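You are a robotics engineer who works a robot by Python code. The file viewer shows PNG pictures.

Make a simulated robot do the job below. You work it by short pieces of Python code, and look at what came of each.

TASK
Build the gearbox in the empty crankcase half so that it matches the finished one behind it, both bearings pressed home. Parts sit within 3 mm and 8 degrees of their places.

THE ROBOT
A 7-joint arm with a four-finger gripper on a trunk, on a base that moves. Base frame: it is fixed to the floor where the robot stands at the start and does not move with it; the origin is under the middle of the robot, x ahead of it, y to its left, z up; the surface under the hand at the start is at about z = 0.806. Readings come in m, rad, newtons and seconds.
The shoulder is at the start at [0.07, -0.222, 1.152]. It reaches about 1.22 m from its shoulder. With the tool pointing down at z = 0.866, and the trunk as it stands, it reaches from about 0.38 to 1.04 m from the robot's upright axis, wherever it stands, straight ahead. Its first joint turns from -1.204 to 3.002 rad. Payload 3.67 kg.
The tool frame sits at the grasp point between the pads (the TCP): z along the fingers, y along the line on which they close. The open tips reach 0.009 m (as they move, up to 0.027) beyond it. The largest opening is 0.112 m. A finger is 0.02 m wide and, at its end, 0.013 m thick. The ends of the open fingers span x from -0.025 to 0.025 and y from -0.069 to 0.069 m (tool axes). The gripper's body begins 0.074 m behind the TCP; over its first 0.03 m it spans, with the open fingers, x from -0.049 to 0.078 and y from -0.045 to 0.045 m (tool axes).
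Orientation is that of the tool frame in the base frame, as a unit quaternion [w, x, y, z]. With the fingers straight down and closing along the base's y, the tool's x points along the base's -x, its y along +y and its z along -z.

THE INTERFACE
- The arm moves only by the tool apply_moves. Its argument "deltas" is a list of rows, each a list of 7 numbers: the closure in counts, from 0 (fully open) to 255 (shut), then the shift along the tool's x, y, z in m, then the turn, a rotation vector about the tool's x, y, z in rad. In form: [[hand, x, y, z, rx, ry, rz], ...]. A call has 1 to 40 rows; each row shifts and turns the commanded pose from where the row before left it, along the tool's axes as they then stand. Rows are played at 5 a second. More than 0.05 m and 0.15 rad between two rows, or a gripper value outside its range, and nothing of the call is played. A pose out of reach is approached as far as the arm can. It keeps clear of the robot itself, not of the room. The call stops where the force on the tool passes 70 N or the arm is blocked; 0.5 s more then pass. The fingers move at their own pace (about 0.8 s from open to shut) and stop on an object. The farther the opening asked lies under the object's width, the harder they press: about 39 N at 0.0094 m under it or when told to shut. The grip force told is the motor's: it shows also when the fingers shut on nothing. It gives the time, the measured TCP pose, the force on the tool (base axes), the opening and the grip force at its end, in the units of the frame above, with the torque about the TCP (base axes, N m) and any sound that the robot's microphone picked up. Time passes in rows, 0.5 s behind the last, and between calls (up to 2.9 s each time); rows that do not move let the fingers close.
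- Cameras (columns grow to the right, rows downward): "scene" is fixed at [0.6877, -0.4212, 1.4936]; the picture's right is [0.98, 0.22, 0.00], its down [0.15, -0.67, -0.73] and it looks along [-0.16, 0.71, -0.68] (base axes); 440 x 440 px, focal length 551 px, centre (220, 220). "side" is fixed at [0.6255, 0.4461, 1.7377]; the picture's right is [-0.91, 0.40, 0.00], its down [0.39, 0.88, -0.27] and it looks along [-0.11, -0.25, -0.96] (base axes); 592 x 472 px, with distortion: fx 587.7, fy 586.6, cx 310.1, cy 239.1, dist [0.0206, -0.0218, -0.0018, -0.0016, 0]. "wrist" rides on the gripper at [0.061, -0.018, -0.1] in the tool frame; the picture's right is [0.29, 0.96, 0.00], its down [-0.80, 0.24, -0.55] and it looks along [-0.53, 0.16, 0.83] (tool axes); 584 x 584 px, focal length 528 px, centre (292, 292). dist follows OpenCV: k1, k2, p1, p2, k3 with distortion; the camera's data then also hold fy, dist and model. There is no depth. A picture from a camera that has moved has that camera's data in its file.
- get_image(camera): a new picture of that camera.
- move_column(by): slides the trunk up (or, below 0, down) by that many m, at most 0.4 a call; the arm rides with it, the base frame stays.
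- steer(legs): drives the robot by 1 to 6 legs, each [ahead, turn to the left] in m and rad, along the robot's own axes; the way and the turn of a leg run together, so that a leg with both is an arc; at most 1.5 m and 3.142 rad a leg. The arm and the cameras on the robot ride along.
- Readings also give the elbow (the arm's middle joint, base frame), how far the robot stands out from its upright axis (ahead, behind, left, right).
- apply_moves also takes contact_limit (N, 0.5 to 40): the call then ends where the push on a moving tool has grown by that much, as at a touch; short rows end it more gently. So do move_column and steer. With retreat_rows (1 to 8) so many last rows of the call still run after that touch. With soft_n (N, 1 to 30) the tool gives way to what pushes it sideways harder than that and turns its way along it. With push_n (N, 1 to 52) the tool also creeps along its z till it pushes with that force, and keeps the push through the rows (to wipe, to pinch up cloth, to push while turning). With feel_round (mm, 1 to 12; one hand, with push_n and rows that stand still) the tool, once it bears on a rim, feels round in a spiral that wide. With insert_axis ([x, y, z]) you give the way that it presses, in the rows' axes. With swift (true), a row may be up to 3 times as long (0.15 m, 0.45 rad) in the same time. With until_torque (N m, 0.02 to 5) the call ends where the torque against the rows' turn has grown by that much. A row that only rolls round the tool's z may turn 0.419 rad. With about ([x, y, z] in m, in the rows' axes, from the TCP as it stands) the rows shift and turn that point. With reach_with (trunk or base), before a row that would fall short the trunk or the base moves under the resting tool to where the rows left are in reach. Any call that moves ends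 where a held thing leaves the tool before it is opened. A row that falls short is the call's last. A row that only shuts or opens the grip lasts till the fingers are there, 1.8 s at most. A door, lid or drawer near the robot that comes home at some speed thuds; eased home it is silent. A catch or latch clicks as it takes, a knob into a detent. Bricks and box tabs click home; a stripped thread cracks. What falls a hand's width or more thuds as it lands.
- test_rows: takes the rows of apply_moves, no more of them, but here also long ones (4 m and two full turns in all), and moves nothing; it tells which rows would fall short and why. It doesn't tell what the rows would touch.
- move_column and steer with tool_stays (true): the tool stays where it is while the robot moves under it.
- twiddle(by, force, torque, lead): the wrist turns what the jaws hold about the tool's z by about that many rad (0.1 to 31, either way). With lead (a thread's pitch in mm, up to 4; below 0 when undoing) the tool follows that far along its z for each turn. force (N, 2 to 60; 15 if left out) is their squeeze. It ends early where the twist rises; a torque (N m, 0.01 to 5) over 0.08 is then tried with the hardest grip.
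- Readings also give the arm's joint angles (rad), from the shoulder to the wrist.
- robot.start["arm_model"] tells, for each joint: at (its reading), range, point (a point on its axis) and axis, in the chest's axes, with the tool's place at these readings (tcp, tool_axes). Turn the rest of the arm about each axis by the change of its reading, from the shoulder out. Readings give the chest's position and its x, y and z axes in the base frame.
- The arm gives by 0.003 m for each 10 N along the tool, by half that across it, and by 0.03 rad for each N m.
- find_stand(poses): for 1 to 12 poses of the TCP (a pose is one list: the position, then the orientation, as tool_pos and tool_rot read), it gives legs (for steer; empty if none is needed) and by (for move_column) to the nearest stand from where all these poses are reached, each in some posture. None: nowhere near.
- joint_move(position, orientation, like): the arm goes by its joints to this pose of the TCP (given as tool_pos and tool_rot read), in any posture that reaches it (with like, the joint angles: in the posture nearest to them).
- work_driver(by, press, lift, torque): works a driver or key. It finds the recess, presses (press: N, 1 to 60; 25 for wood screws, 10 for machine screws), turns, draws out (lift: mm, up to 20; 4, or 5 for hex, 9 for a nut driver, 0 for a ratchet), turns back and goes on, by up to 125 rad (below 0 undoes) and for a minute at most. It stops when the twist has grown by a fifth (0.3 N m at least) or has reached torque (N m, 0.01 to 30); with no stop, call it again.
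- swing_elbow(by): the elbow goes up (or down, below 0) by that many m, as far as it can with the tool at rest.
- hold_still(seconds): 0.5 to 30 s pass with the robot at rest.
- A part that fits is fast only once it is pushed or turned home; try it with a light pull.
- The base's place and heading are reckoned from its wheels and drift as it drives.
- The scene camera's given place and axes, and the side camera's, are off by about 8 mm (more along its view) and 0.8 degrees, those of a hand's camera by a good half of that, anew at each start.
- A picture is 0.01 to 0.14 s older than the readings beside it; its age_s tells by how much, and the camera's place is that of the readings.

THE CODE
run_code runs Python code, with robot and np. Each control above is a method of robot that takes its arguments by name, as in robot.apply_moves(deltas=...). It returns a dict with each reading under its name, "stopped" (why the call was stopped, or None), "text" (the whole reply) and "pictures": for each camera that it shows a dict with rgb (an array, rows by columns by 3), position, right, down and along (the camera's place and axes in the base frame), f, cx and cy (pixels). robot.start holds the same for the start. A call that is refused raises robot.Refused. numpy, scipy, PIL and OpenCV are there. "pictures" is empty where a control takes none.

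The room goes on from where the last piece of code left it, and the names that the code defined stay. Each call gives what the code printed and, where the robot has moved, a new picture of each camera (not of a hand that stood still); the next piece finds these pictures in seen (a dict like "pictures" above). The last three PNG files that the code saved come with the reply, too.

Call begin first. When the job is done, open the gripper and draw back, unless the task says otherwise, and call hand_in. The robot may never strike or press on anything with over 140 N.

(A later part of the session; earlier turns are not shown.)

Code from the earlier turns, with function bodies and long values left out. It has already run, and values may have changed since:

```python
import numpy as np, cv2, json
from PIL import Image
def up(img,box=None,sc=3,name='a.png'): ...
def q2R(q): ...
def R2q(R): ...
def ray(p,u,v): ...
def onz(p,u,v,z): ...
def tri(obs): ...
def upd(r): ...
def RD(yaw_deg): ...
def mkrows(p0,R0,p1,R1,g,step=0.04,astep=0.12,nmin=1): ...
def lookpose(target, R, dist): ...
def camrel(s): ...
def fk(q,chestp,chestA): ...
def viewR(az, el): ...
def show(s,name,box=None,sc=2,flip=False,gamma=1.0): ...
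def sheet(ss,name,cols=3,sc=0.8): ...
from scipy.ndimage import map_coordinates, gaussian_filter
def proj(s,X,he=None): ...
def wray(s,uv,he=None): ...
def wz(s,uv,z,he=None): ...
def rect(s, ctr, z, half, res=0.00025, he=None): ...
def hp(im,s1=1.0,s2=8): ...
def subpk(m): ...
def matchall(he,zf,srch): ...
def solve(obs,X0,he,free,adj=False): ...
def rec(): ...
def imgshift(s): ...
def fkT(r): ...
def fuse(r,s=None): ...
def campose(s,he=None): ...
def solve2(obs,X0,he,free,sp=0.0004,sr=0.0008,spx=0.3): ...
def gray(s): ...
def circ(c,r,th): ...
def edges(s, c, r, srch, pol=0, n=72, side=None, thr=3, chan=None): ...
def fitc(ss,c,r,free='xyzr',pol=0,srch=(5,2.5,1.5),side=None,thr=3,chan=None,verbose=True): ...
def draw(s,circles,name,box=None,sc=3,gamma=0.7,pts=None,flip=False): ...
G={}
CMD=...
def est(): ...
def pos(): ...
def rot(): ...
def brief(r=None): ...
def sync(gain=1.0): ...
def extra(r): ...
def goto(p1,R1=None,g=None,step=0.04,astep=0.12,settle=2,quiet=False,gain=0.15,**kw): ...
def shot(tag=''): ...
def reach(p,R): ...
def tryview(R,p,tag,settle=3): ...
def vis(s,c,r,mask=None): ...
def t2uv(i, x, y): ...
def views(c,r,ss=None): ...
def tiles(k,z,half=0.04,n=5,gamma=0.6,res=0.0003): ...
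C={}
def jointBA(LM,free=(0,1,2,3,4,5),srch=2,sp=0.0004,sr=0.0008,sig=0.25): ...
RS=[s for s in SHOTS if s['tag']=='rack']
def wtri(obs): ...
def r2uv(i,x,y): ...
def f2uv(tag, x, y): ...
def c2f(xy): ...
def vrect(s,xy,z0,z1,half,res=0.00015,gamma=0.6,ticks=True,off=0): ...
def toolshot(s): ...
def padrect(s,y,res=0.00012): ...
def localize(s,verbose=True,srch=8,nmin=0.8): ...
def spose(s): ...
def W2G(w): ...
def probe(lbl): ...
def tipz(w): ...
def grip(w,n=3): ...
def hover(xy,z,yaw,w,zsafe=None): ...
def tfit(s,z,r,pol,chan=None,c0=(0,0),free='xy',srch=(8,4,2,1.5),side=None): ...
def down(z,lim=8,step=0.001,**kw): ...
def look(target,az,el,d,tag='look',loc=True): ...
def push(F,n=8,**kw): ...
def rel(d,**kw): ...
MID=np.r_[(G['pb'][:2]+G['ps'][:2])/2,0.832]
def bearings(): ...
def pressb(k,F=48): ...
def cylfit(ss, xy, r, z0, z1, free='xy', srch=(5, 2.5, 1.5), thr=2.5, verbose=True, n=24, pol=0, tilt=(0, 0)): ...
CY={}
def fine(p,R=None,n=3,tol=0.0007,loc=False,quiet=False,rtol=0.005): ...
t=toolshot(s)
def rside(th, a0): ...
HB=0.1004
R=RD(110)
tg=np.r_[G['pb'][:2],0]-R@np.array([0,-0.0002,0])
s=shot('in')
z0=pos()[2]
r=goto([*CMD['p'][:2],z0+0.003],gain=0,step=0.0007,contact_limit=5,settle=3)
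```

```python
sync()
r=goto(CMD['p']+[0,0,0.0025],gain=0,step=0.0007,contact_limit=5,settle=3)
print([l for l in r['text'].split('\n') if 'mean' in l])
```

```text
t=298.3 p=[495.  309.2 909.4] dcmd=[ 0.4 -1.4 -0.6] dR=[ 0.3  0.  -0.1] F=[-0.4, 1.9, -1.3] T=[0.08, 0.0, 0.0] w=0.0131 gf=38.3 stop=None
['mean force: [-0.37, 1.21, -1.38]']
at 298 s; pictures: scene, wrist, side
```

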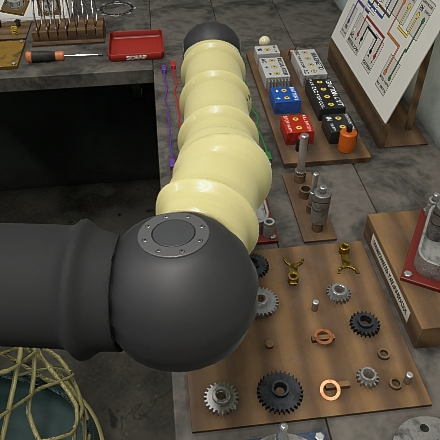

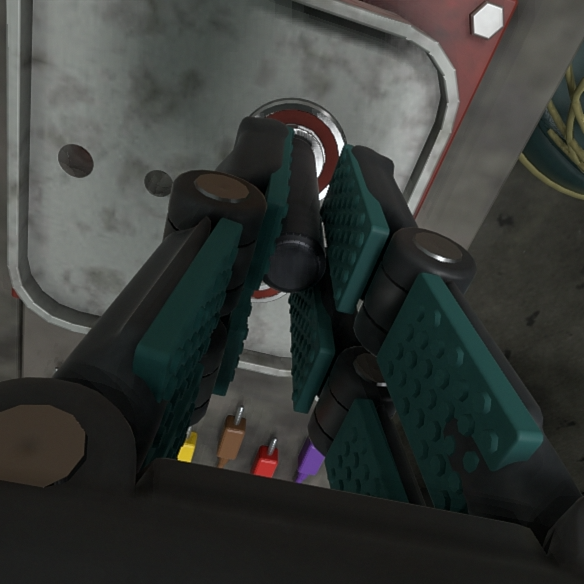

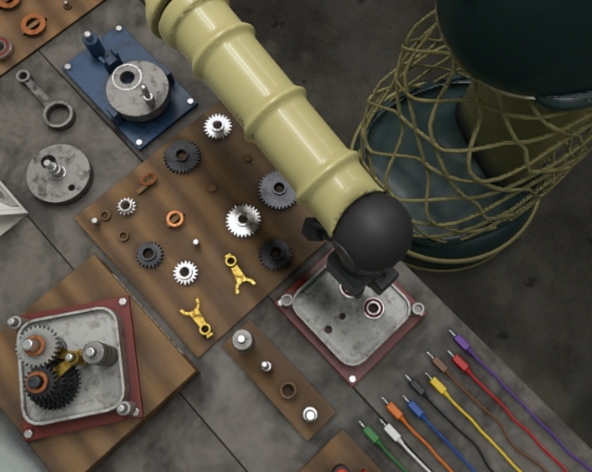

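```python
fine([tg[0],tg[1],0.9095],RD(110),loc=True,tol=0.0005,n=2)
r=down(0.904,5,0.0007)
grip(0.032,3)
rel([0,0,0.05],step=0.015,quiet=True,contact_limit=8)
c=np.r_[CY['SS'][:2]+[0.0004,0],0.9126]
hover(c,0.96,110,0.032,zsafe=0.99)
s=fine([c[0],c[1],0.955],RD(110),n=1)
x=cylfit(RS[1:]+[s],c,0.00743,0.845,0.90,'xy'); c[:2]=x[:2]
r=goto([c[0],c[1],0.916],step=0.005,contact_limit=4,gain=0)
s=fine([c[0],c[1],0.915],n=2,tol=0.0005)
x2=fitc([s],[c[0],c[1],0.9112],0.0074,'xy',pol=0,side='far',srch=(5,3,2)); print('rel tool',s['R'].T@(x2[:3]-s['P'])*1e3)
draw(s,[x2,[*x2[:2],0.831,0.0104]],'a.png',(142,60,442,360),4)
```

```text
fine it 2 err [-0.04  0.08  0.18] rot [-4.1 -1.2  0.3] loc
t=301.4 p=[494.  308.9 907.9] dcmd=[-0.1 -1.   0. ] dR=[ 0.2  0.1 -0. ] F=[-0.7, -0.4, -1.8] T=[-0.07, -0.03, 0.0] w=0.0131 gf=38.6 stop=stopped in row 6: the force on the tool changed by as much as was asked; the commanded pose now lies on the row's line, as far along as the tool got
t=302.3 p=[492.9 309.7 907.1] dcmd=[-1.1 -0.2 -0.8] dR=[ 0.1  0.1 -0. ] F=[0.4, -0.4, 0.2] T=[-0.04, 0.0, 0.03] w=0.0316 gf=0.1 stop=None
t=308.4 p=[629.  462.6 959.2] dcmd=[-1.2  1.  -0.8] dR=[0.1 0.1 0.1] F=[0.7, 0.3, -0.1] T=[-0.01, -0.01, -0.02] w=0.0316 gf=0.0 stop=None
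fine it 1 err [1.93 0.45 1.76] rot [ 3.2  1.4 -1.8] 
cyl [630.89 461.63   7.43   0.     0.  ] n 102 med 0.036
t=311.4 p=[632.1 461.  916.4] dcmd=[ 1.2 -0.6  0.4] dR=[ 0.2  0.1 -0. ] F=[-1.2, -0.4, 0.8] T=[-0.01, 0.0, -0.02] w=0.0316 gf=0.0 stop=None
fine it 2 err [ 0.1  -1.16 -0.3 ] rot [-5.3  0.9 -0.9] 
circle [630.47 460.62 911.2    7.4 ] n 24 med 0.034
rel tool [-0.3307  0.4255  3.4966]
at 313 s; pictures: scene, wrist, side, a.png
```

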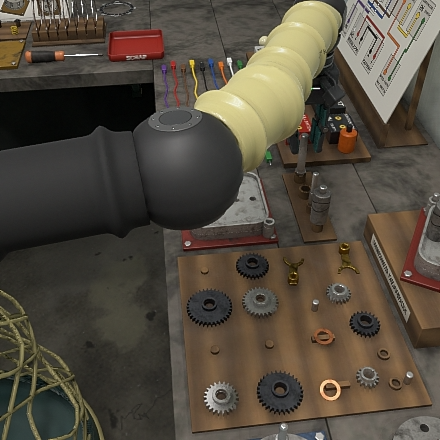

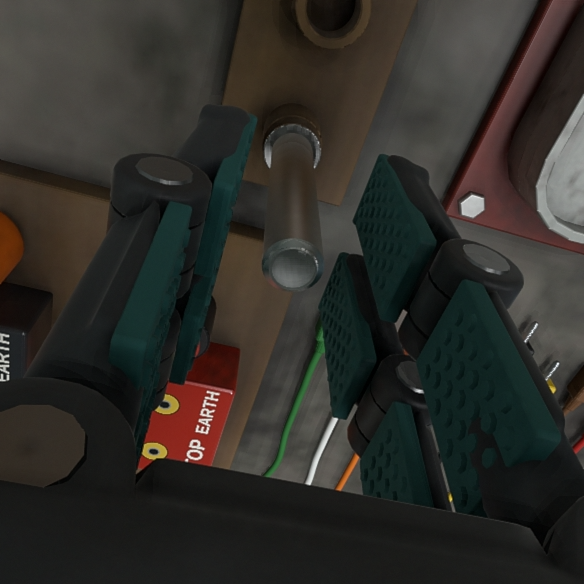

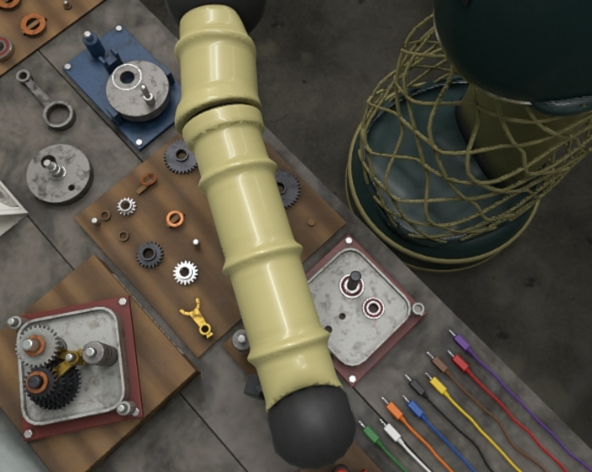

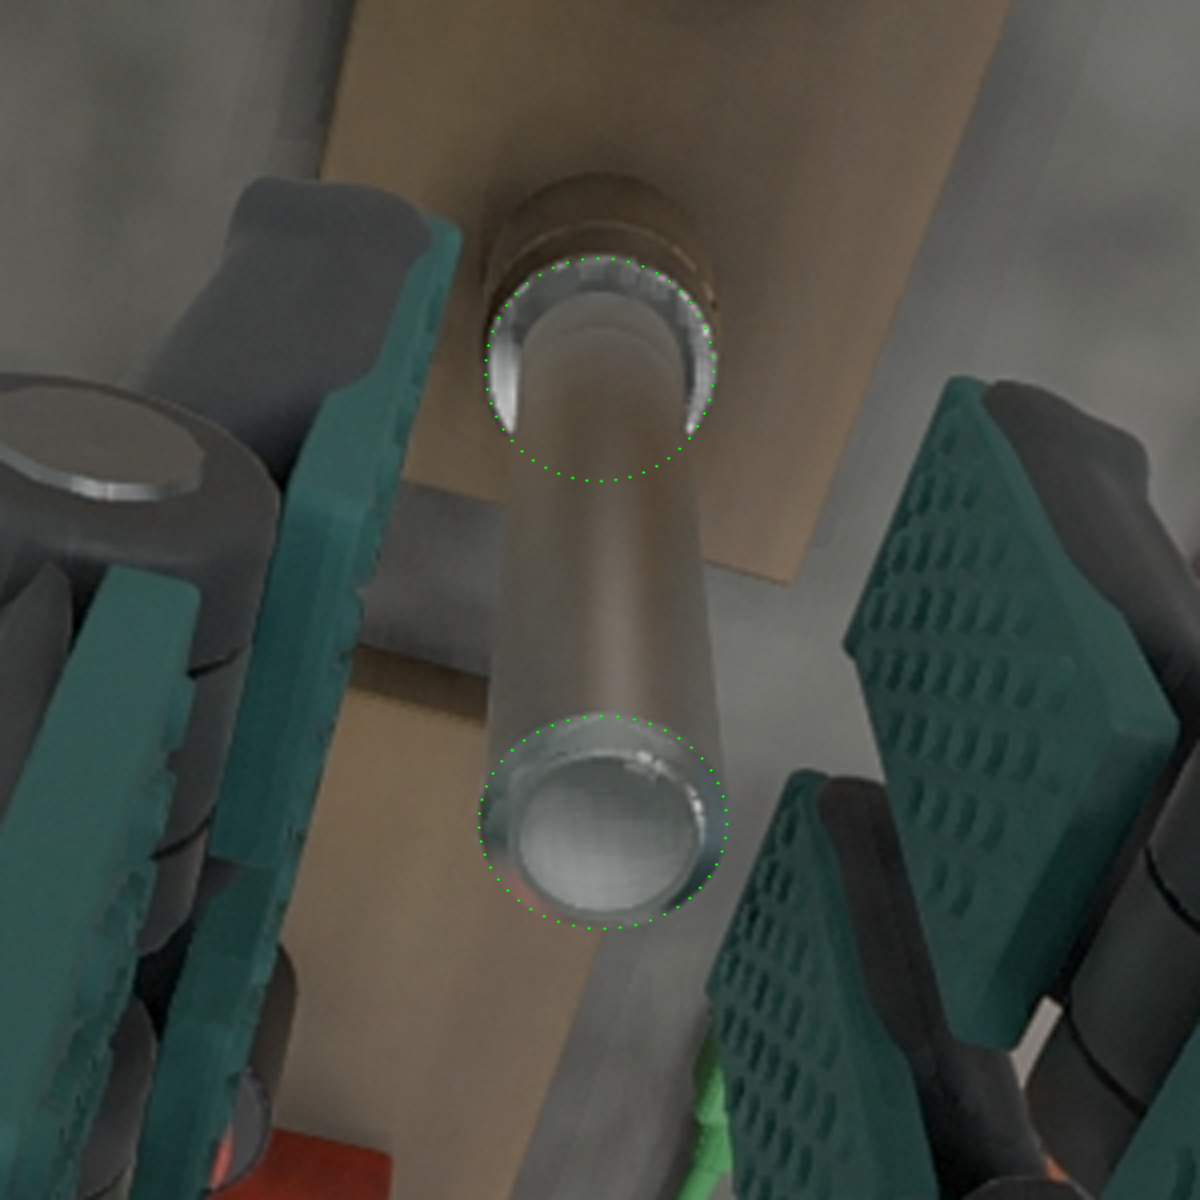

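```python
r=grip(0.010,3); r=grip(0.0,3)
sg=shot('SS_g'); print(sg['P']); HB=sg['P'][2]-0.806; zc=sg['P'][2]-0.831
r=rel([0,0,0.03],step=0.005,contact_limit=12)
r=rel([0,0,0.02],step=0.01)
s=shot('SS_h'); t=toolshot(s)
x=fitc([t],[0,-0.0002,zc+0.001],0.0104,'xy',pol=-1,side=lambda th,a0:rside(th,a0),srch=(3,2,1.5))
draw(t,[[0,-0.0002,zc,0.0074],[0,-0.0002,zc+0.001,0.0104],[0,-0.0002,HB-0.0015,0.0074],[0,-0.0002,sg['P'][2]-0.9112,0.0074]],'a.png',(222,90,372,310),5,0.6)
R=RD(110); tg=np.r_[G['ps'][:2],0]-R@np.array([0,-0.0002,0])
goto([*CMD['p'][:2],1.04],quiet=True,settle=0,gain=0)
hover(tg,0.8317+0.012+HB,110,None,zsafe=1.04)
s=fine([tg[0],tg[1],0.8317+0.004+HB],R,loc=True,tol=0.0004,n=4); localize(s)
draw(s,[[*G['ps'][:2],0.8317,0.0075],[*G['ps'][:2],0.8317,0.01455]],'b.png',(192,20,442,270),4)
```

```text
t=313.8 p=[630.  461.1 914.9] dcmd=[-0.9 -0.5 -0.1] dR=[-0.3  0.1  0. ] F=[0.4, -0.1, 0.3] T=[0.0, 0.0, 0.03] w=0.0113 gf=6.9 stop=None
t=314.8 p=[630.8 461.  915. ] dcmd=[-0.1 -0.6 -0. ] dR=[-0.3  0.1  0. ] F=[0.0, 0.0, 1.3] T=[-0.01, -0.02, 0.02] w=0.0111 gf=33.7 stop=None
[0.6308 0.4611 0.9147]
t=316.8 p=[631.4 462.3 945.9] dcmd=[0.5 0.7 0.9] dR=[-0.3  0.   0. ] F=[0.9, 0.4, -2.3] T=[0.0, 0.0, -0.01] w=0.0111 gf=33.2 stop=None
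t=318.0 p=[631.3 461.5 964.9] dcmd=[ 0.4 -0.1 -0.1] dR=[-0.4 -0.1 -0. ] F=[-1.0, -0.7, -1.6] T=[-0.01, 0.02, 0.01] w=0.0111 gf=32.8 stop=None
circle [-0.62  0.12 84.72 10.4 ] n 20 med 0.064
t=321.6 p=[478.  356.4 952. ] dcmd=[ 0.4  1.5 -0.4] dR=[-0.3  0.  -0.1] F=[0.1, 0.3, -1.5] T=[-0.01, 0.01, -0.01] w=0.0111 gf=32.9 stop=None
fine it 4 err [ 0.44 -0.11 -0.3 ] rot [ 3.6  3.  -0.9] loc
loc n=55 adj=[ 0.32 -0.43  0.15 -0.04 -0.17 -0.38] med=0.17px
at 325 s; pictures: scene, wrist, side, a.png, b.png
```

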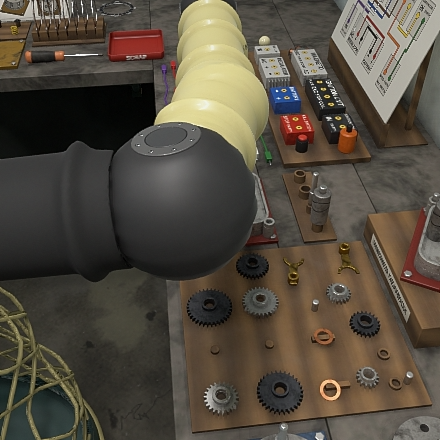

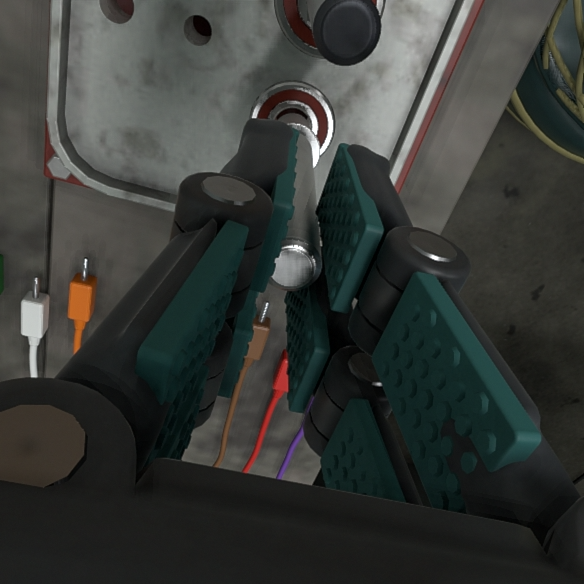

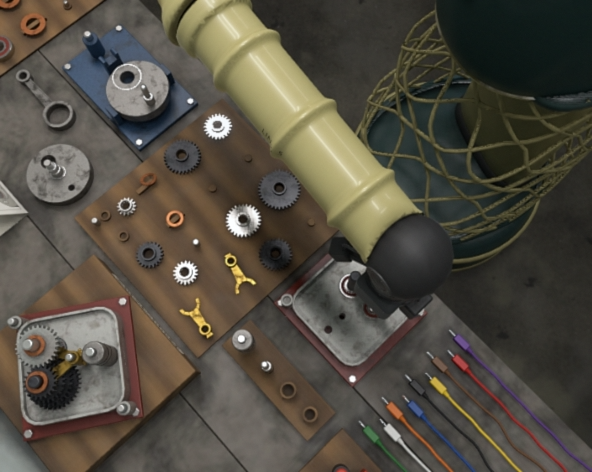

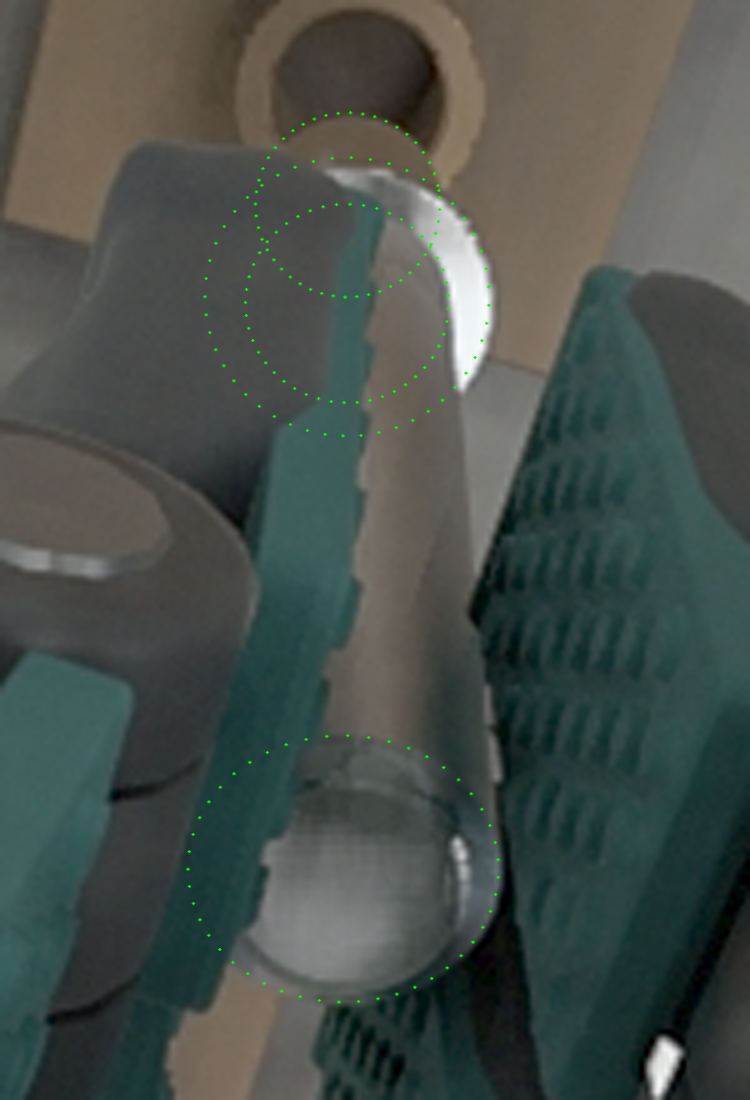

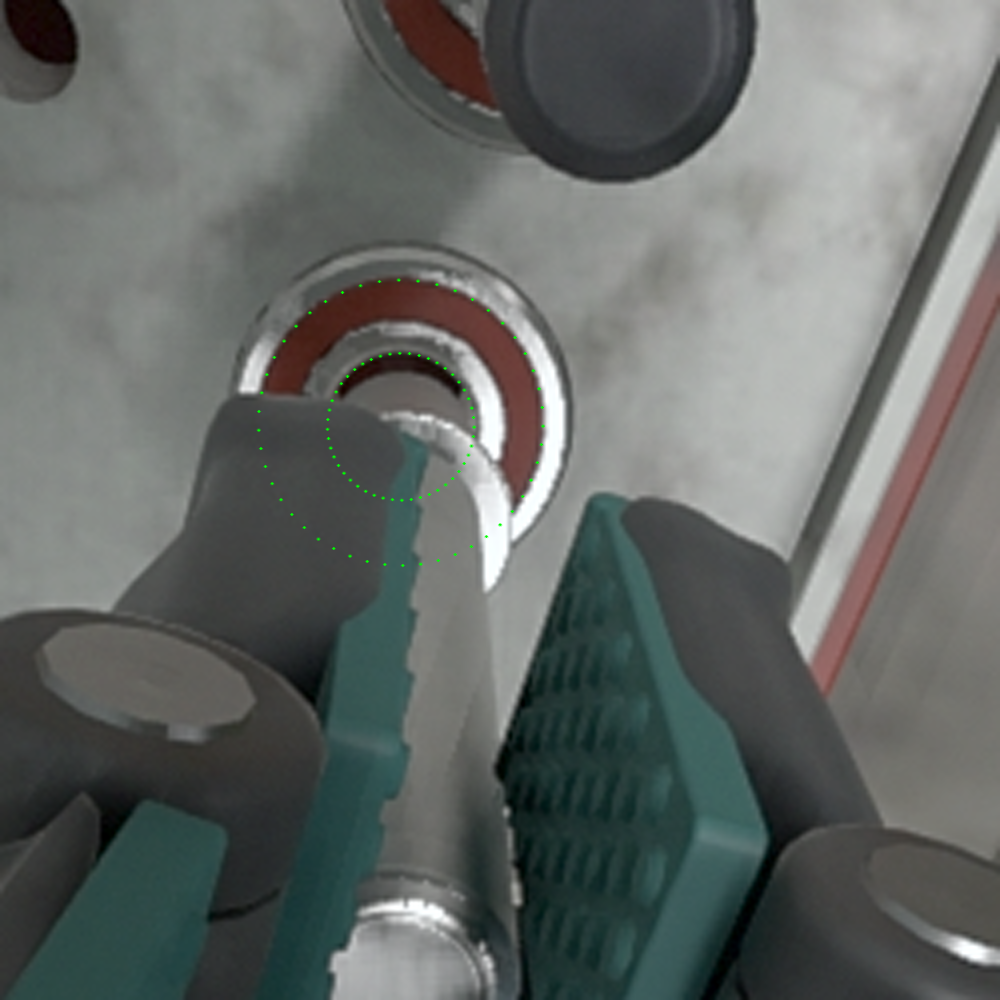

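```python
r=down(0.913,8,0.001)
s=shot('in'); localize(s); print(spose(s)[0]*1e3-[*tg[:2]*1e3,0])
if spose(s)[0][2]<0.9185:
    r=push(15,4)
    r=rel([0,0,0.0045],step=0.002)
    grip(0.030,3)
    rel([0,0,0.055],step=0.015,quiet=True,contact_limit=8); sync(); grip(0.112,1)
    a=look([*MID[:2],0.87],20,60,0.27); b=look([*MID[:2],0.87],80,55,0.27)
    for k,kk,r_,zt_ in (('DS','pb',0.0083,0.9058),('SS','ps',0.00743,0.9156)):
        x=cylfit([a,b],G[kk][:2],r_,0.84,zt_-0.005,'xyab'); print(k,'base',(x[:2]-G[kk][:2])*1e3,'top',(x[:2]+x[3:]*(zt_-0.84)-G[kk][:2])*1e3)
    Image.fromarray(np.hstack([vrect(a,G['pb'],0.82,0.93,0.025,0.00012),vrect(a,G['ps'],0.82,0.93,0.025,0.00012)])).save('a.png')
```

```text
t=331.4 p=[477.1 354.2 915.8] dcmd=[-0.5 -0.7  0.2] dR=[ 0.1  0.2 -0. ] F=[0.8, 0.5, 0.8] T=[-0.02, -0.04, -0.03] w=0.0111 gf=32.4 stop=stopped in row 32: the force on the tool changed by as much as was asked; the commanded pose now lies on the row's line, as far along as the tool got
loc n=49 adj=[ 0.55  0.3   1.83  0.09 -0.23 -0.17] med=0.18px
[  0.2557  -0.3352 917.9062]
t=332.4 p=[476.4 354.7 916.5] dcmd=[-1.2 -0.2  0.9] dR=[ 0.1 -0.  -0. ] F=[0.5, -0.2, 12.8] T=[-0.05, 0.01, 0.01] w=0.0111 gf=32.1 stop=None
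   >> mean force: [0.78, -1.06, 10.01]
t=333.5 p=[476.4 354.8 915.9] dcmd=[-1.2 -0.1 -1.3] dR=[-0.  -0.1 -0. ] F=[0.3, 0.1, 2.9] T=[0.02, 0.05, -0.04] w=0.0111 gf=32.4 stop=None
t=334.9 p=[477.3 354.6 916.5] dcmd=[-0.3 -0.3 -0.6] dR=[ 0.1 -0.1 -0.1] F=[-0.1, -0.4, -0.5] T=[-0.01, 0.03, 0.03] w=0.0299 gf=0.1 stop=None
t=338.9 p=[476.4 354.  970.8] dcmd=[ 0.4 -0.7  0.3] dR=[ 0.   0.1 -0. ] F=[0.2, 0.2, 0.8] T=[-0.02, 0.02, 0.0] w=0.1117 gf=0.0 stop=None
loc n=73 adj=[-0.11  0.68  0.51  0.26 -0.21  1.41] med=0.09px
loc n=113 adj=[-0.22 -0.5  -0.52 -0.98  0.04  0.16] med=0.07px
cyl [494.13 310.01   8.3    3.73   0.26] n 96 med 0.111
DS base [-0.1146  0.0471] top [0.1306 0.0642]
cyl [477.82 355.01   7.43   2.11   0.37] n 92 med 0.117
SS base [0.0316 0.0299] top [0.1908 0.0582]
at 346 s; pictures: scene, wrist, side, a.png
```

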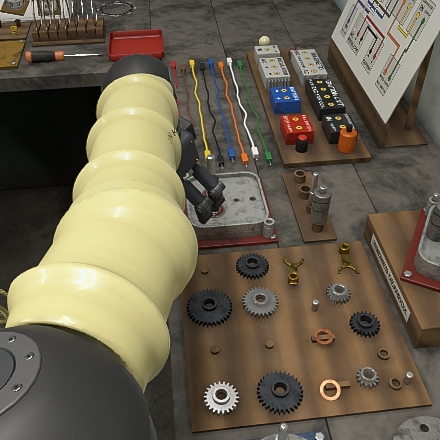

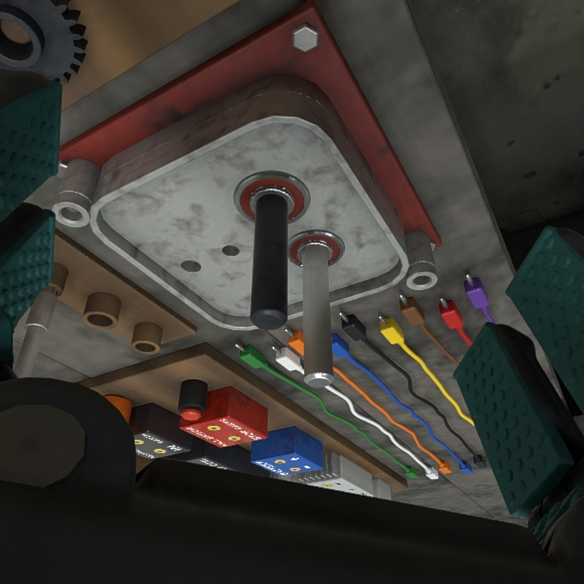

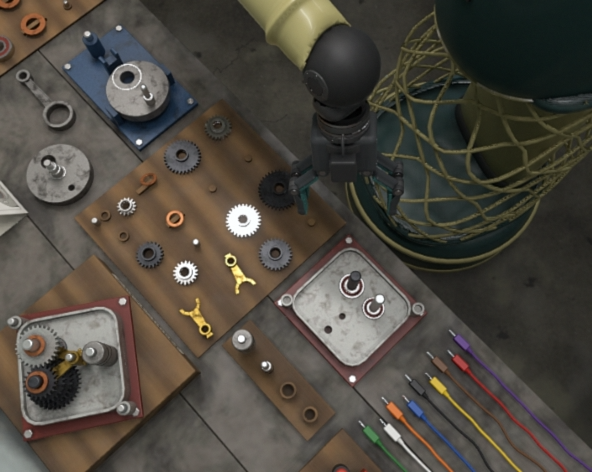

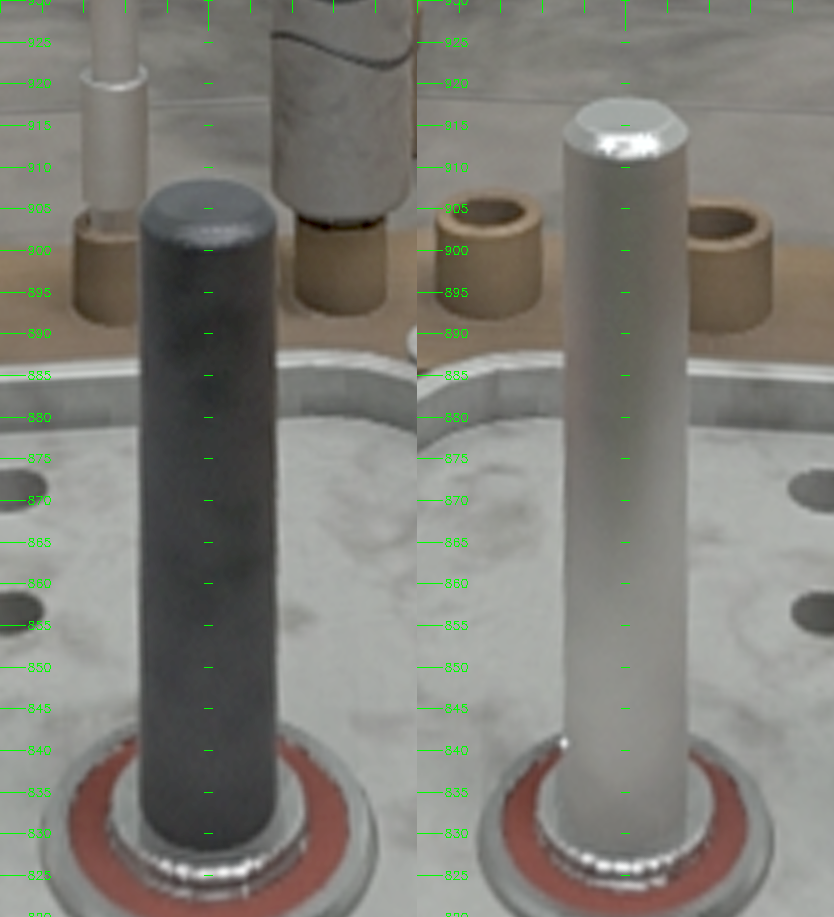

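```python
def polar(s,c,z,r0,r1,n=1440,dr=0.0002):
    th=np.linspace(0,2*np.pi,n,endpoint=False); rr=np.arange(r0,r1,dr)
    X=np.stack(np.broadcast_arrays(c[0]+rr[:,None]*np.cos(th),c[1]+rr[:,None]*np.sin(th),z),-1)
    uv=proj(s,X).astype(np.float32); return cv2.remap(s['rgb'],uv[...,0],uv[...,1],cv2.INTER_LINEAR),th,rr
GR={'D1':0.034,'D2':0.0295,'D3':0.0262,'D4':0.0212,'S1':0.0148,'S2':0.0186,'S3':0.0222,'S4':0.0272}
ims=[];GN={}
for k in GR:
    vs=views(C[k][:3],GR[k]); vs.sort(key=lambda s:np.linalg.norm((campose(s)[0]-C[k][:3])[:2])); s=vs[0]
    im,th,rr=polar(s,C[k],0.815,GR[k]-0.007,GR[k]+0.003,1300,0.0001)
    prof=im[45:58].astype(float).mean(0); F=np.abs(np.fft.rfft(prof-prof.mean(0),axis=0)).sum(1); F[:10]=0; GN[k]=int(F[:45].argmax())
    print(k,GN[k]); im=(255*(im/255.)**0.6).astype(np.uint8); im[70,::6]=(0,255,0); im[20,::6]=(0,255,0); ims.append(im[::-1])
Image.fromarray(np.vstack(ims)).save('a.png')
```

```text
D1 34
D2 30
D3 26
D4 21
S1 14
S2 18
S3 22
S4 27
at 346 s; pictures: a.png
```

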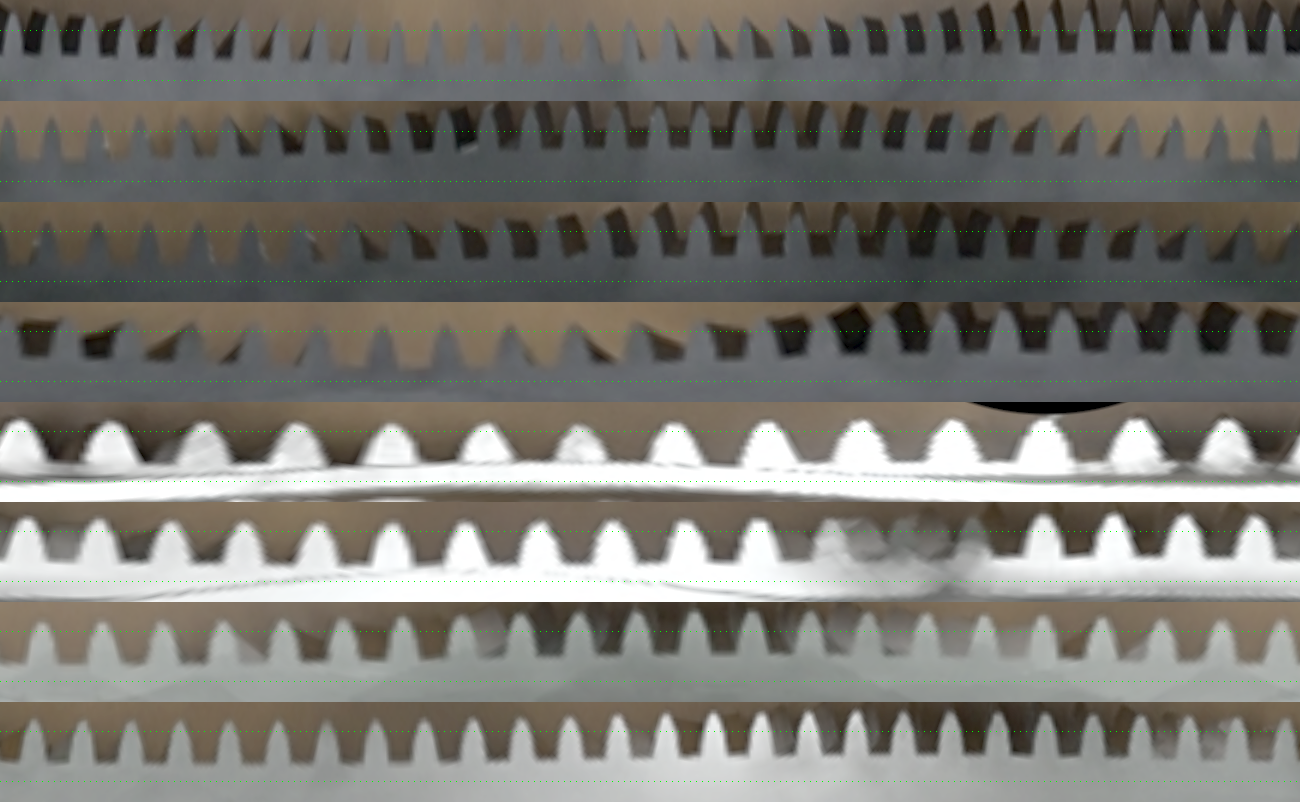

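```python
def borefit(s,k,c,free='xy',srch=(4,2.5,1.5),verbose=True):
    return fitc([s],c[:3],C[k][3],free,pol=1,srch=srch,verbose=verbose)
def phase(s,c,z,N,sel=None,name=None,sgn=1):
    im,th,rr=polar(s,c,z,N*1e-3-0.0045,N*1e-3+0.0025,1440,0.0001); im=im.astype(float)
    face=gaussian_filter(im[8:16].mean(0),(12,0),mode='wrap') if N>14 else gaussian_filter(im[14:18].mean(0),(12,0),mode='wrap')
    d=-np.linalg.norm(im[33:46].mean(0)-face,axis=1)/(face.mean(1)+20)
    d=d-gaussian_filter(d,1440/N,mode='wrap')
    w=np.ones(1440) if sel is None else gaussian_filter(sel(th).astype(float),6,mode='wrap')
    F=(w*d*np.exp(1j*N*th)).sum(); ph=np.angle(F)/N
    q=np.abs(F)/(np.abs(w*d).sum()+1e-9)
    v=(255*(im/255.)**0.6).astype(np.uint8)[::-1].copy()
    for j in range(N):
        x=int(round(((ph+j*2*np.pi/N)%(2*np.pi))/(2*np.pi)*1440))%1440
        v[:14,x]=(0,255,0) if w[x]>0.5 else (255,0,0); v[-14:,x]=(0,255,0) if w[x]>0.5 else (255,0,0)
    return ph,q,v
goto([*CMD['p'][:2],0.98],RD(79),quiet=True,settle=0,gain=0)
k='D1';c=C[k]
hover(c,0.862,79,0.031,zsafe=0.98)
s=fine([c[0],c[1],0.853],RD(79),n=2)
x=borefit(s,k,c); print((x-c)*1e3)
r=down(0.838,3,0.0008); zt=pos()[2]; print('face z',zt-tipz(0.031))
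draw(s,[x,[*x[:2],0.815,0.0315]],'a.png',(142,60,442,360),4,0.5)
```

```text
t=349.7 p=[535.7 109.1 863.6] dcmd=[ 0.7 -0.5  1.6] dR=[-0.1  0.1 -0. ] F=[0.4, -0.2, -0.6] T=[-0.02, 0.01, -0.01] w=0.0309 gf=0.0 stop=None
fine it 2 err [ 0.68 -0.05 -0.83] rot [-3.7  1.4 -0.5] 
circle [536.2  108.94 820.16   8.95] n 48 med 0.146
[ 1.1908 -0.5927  0.      0.    ]
t=355.1 p=[536.5 110.8 841.5] dcmd=[1.5 1.3 0.6] dR=[-0.1  0.1 -0.1] F=[0.3, 0.8, 2.0] T=[0.06, -0.02, 0.01] w=0.0309 gf=0.1 stop=stopped in row 17: the force on the tool changed by as much as was asked; the commanded pose now lies on the row's line, as far along as the tool got
face z 0.814560804694298
at 355 s; pictures: scene, wrist, side, a.png
```

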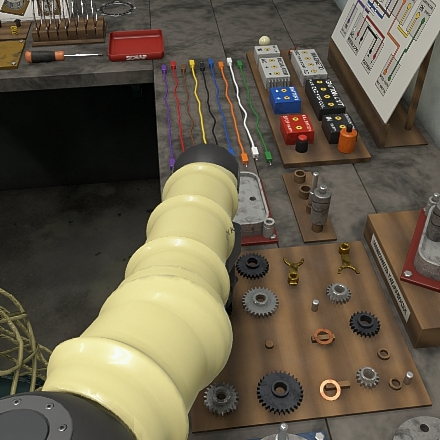

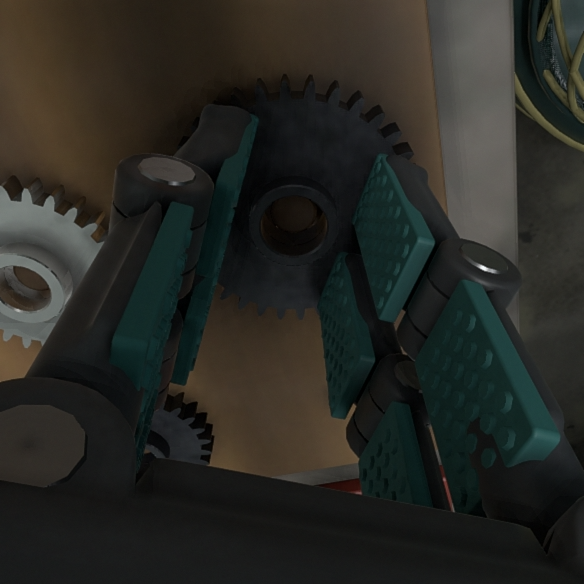

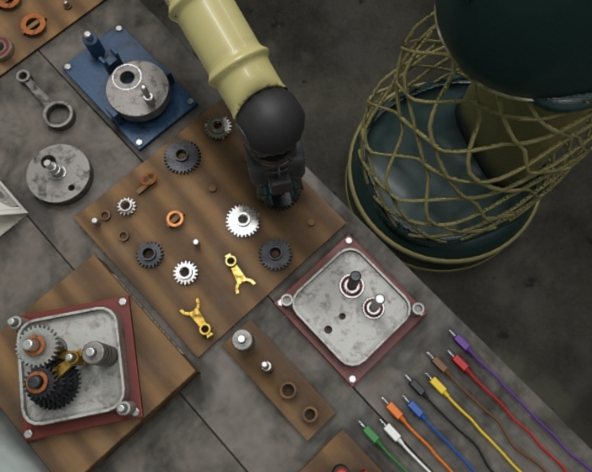

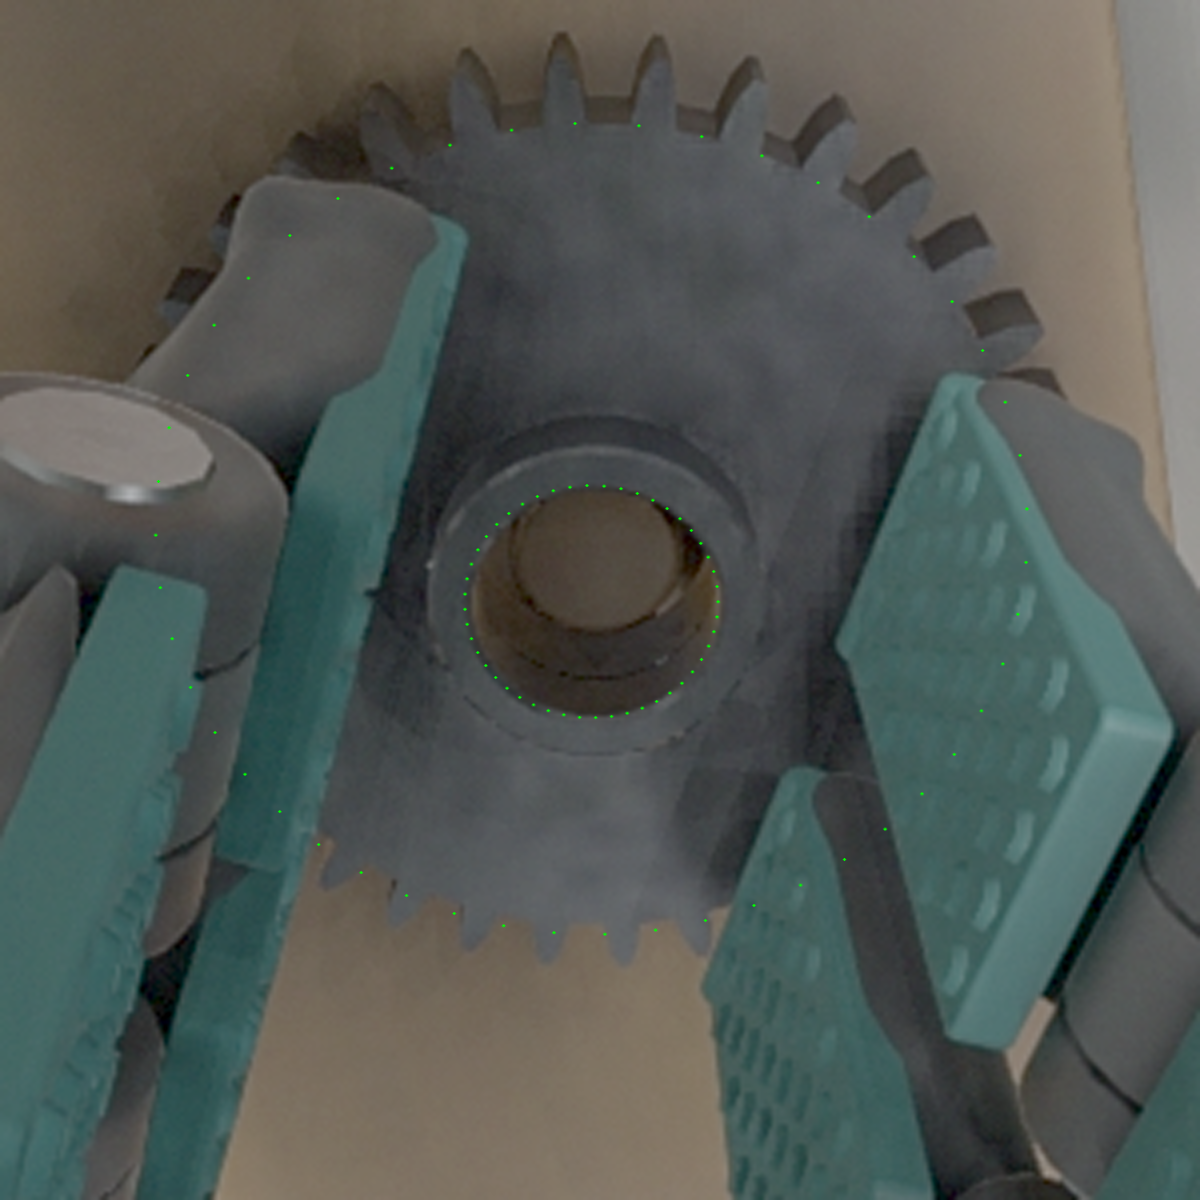

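```python
r=goto([CMD['p'][0]-0.0005,CMD['p'][1]-0.0008,0.8422],gain=0)
r=grip(0.019,2); r=grip(0.009,3)
sg=shot(k+'_g'); print(sg['P']); HB=sg['P'][2]-0.806
r=rel([0,0,0.012],step=0.003,contact_limit=12)
r=rel([0,0,0.04],step=0.012)
s=shot(k+'_h'); t=toolshot(s)
H=fitc([t],[0,-0.0002,HB-0.0145],C[k][3],'xy',pol=0,srch=(3,2,1.5))
draw(t,[H,[0,-0.0002,HB-0.009,0.0313]],'a.png',(142,60,442,360),4,0.5)
```

```text
t=355.8 p=[535.1 110.1 841.9] dcmd=[ 0.6  1.4 -0.3] dR=[-0.1  0.1 -0. ] F=[-0.9, 1.2, 0.1] T=[0.06, -0.01, 0.01] w=0.0309 gf=0.1 stop=None
t=357.2 p=[536.  110.7 841.7] dcmd=[ 1.5  2.  -0.5] dR=[-0.1 -0.2 -0. ] F=[0.1, -0.1, -0.1] T=[-0.01, 0.0, 0.0] w=0.0215 gf=10.4 stop=None
t=358.2 p=[535.8 110.  842.5] dcmd=[1.3 1.3 0.3] dR=[-0.  -0.2 -0. ] F=[0.3, -0.8, -1.0] T=[0.0, -0.01, 0.0] w=0.0215 gf=37.2 stop=None
[0.5354 0.11   0.8426]
t=359.8 p=[535.4 110.9 855.4] dcmd=[0.9 2.1 1.2] dR=[-0.  -0.2 -0. ] F=[-0.6, 0.0, -1.7] T=[0.01, 0.07, 0.03] w=0.0215 gf=37.3 stop=None
t=361.3 p=[535.1 110.  895.4] dcmd=[0.6 1.3 1.2] dR=[-0.  -0.1 -0. ] F=[0.0, 0.8, -2.3] T=[0.0, 0.02, 0.02] w=0.0215 gf=37.5 stop=None
circle [-0.45 -0.13 22.14  8.95] n 61 med 0.089
at 361 s; pictures: scene, wrist, side, a.png
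```

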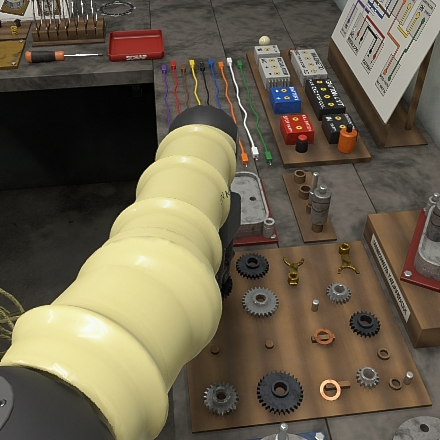

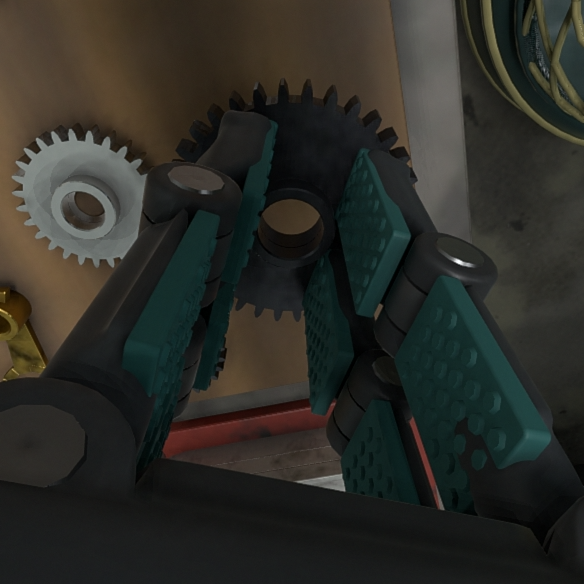

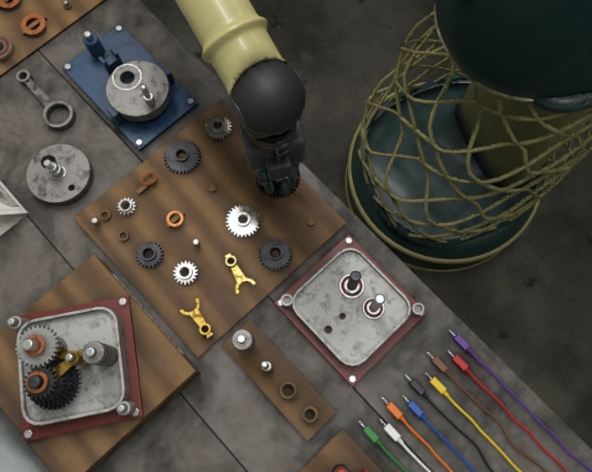

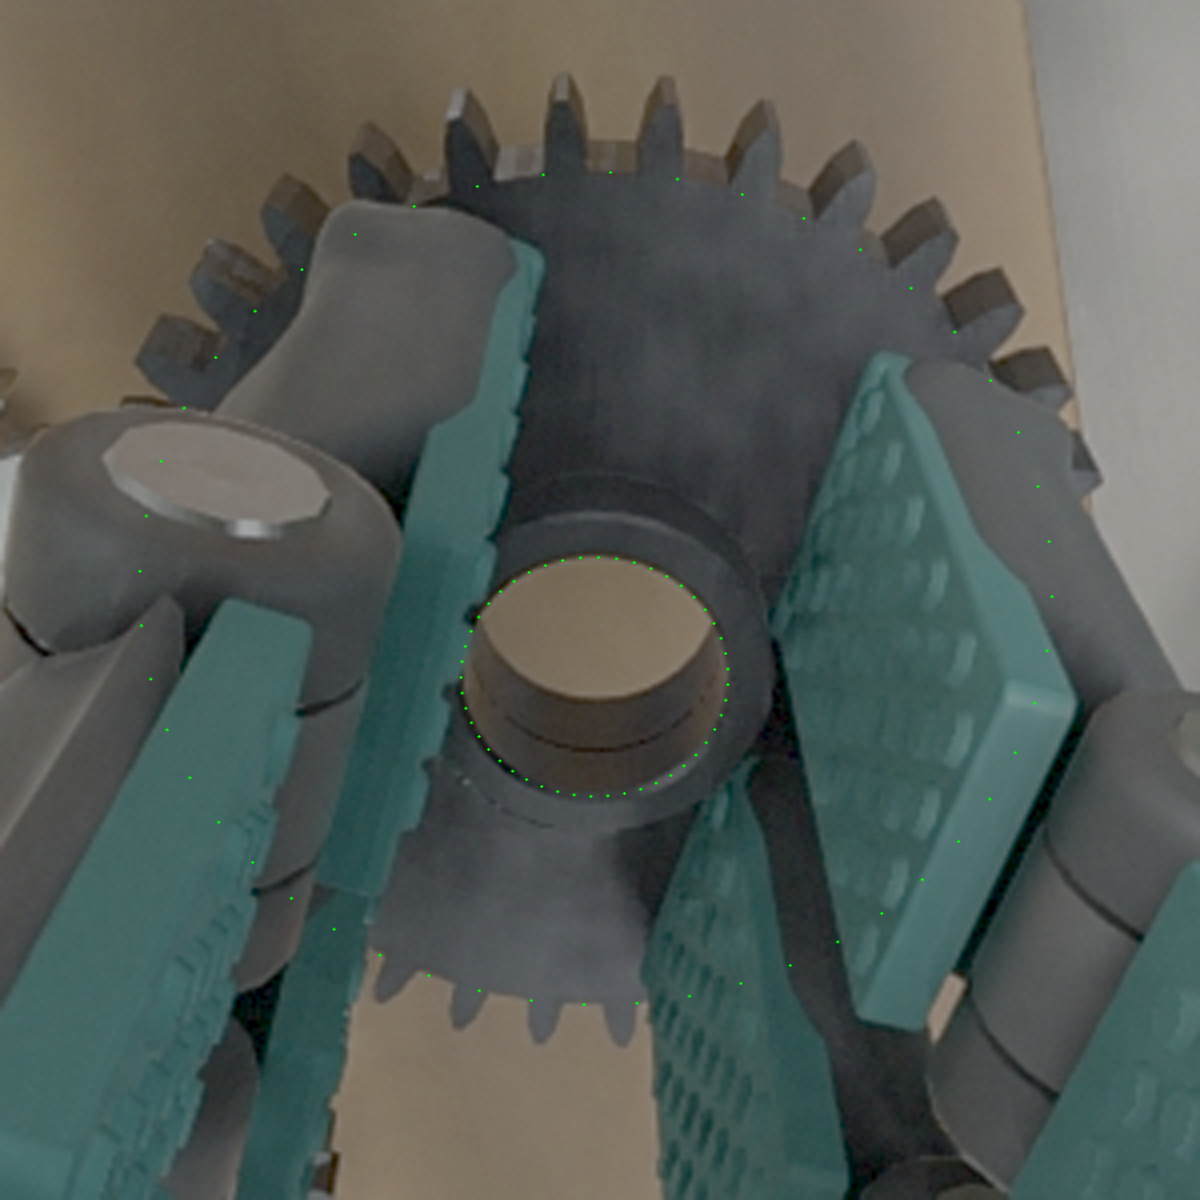

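```python
OFF=np.array([-0.0002,-0.0002,0])
def over(kk,ztop,yaw,off=None,gap=0.003,zsafe=0.985,n=4):
    R=RD(yaw); tg=np.r_[G[kk][:2],0]-R@(OFF if off is None else off)
    hover(tg,ztop+0.012+HB,yaw,None,zsafe=zsafe)
    s=fine([tg[0],tg[1],ztop+gap+HB],R,loc=True,tol=0.0004,n=n)
    return tg,s
tg,s=over('pb',0.9058,79)
draw(s,[[*G['pb'][:2],0.9058,0.0065]],'a.png',(142,60,442,360),4,0.5)
r=down(0.9058-0.012+HB,6,0.001)
if not r['stopped']:
    r=down(0.8335-0.003+HB,8,0.0025)
s=shot('in'); localize(s); print(spose(s)[0]*1e3-[*tg[:2]*1e3,HB*1e3])
show(s,'b.png',(92,20,492,420),3,False,0.6)
```

```text
t=365.2 p=[493.8 309.9 953.8] dcmd=[-0.2  0.1 -0.6] dR=[-0.1 -0.1  0. ] F=[0.0, 0.1, -1.3] T=[-0.02, 0.01, 0.0] w=0.0215 gf=37.1 stop=None
fine it 4 err [ 0.1   0.57 -0.01] rot [-1.5 -2.2  0.5] loc
t=371.8 p=[494.2 311.  930.8] dcmd=[0.2 1.2 0.4] dR=[ 0.4  0.  -0. ] F=[0.4, -0.2, -2.7] T=[-0.01, -0.03, 0.0] w=0.0215 gf=37.2 stop=None
t=377.6 p=[494.5 310.  870.9] dcmd=[0.5 0.2 3.7] dR=[ 0.2 -0.2  0. ] F=[3.0, -3.1, 2.5] T=[-0.12, -0.08, -0.01] w=0.0215 gf=37.5 stop=None
loc n=29 adj=[-0.77  0.16  0.13 -0.44  0.18 -0.76] med=0.26px
[ -0.6538   0.1891 834.1582]
at 378 s; pictures: scene, wrist, side, a.png, b.png
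```

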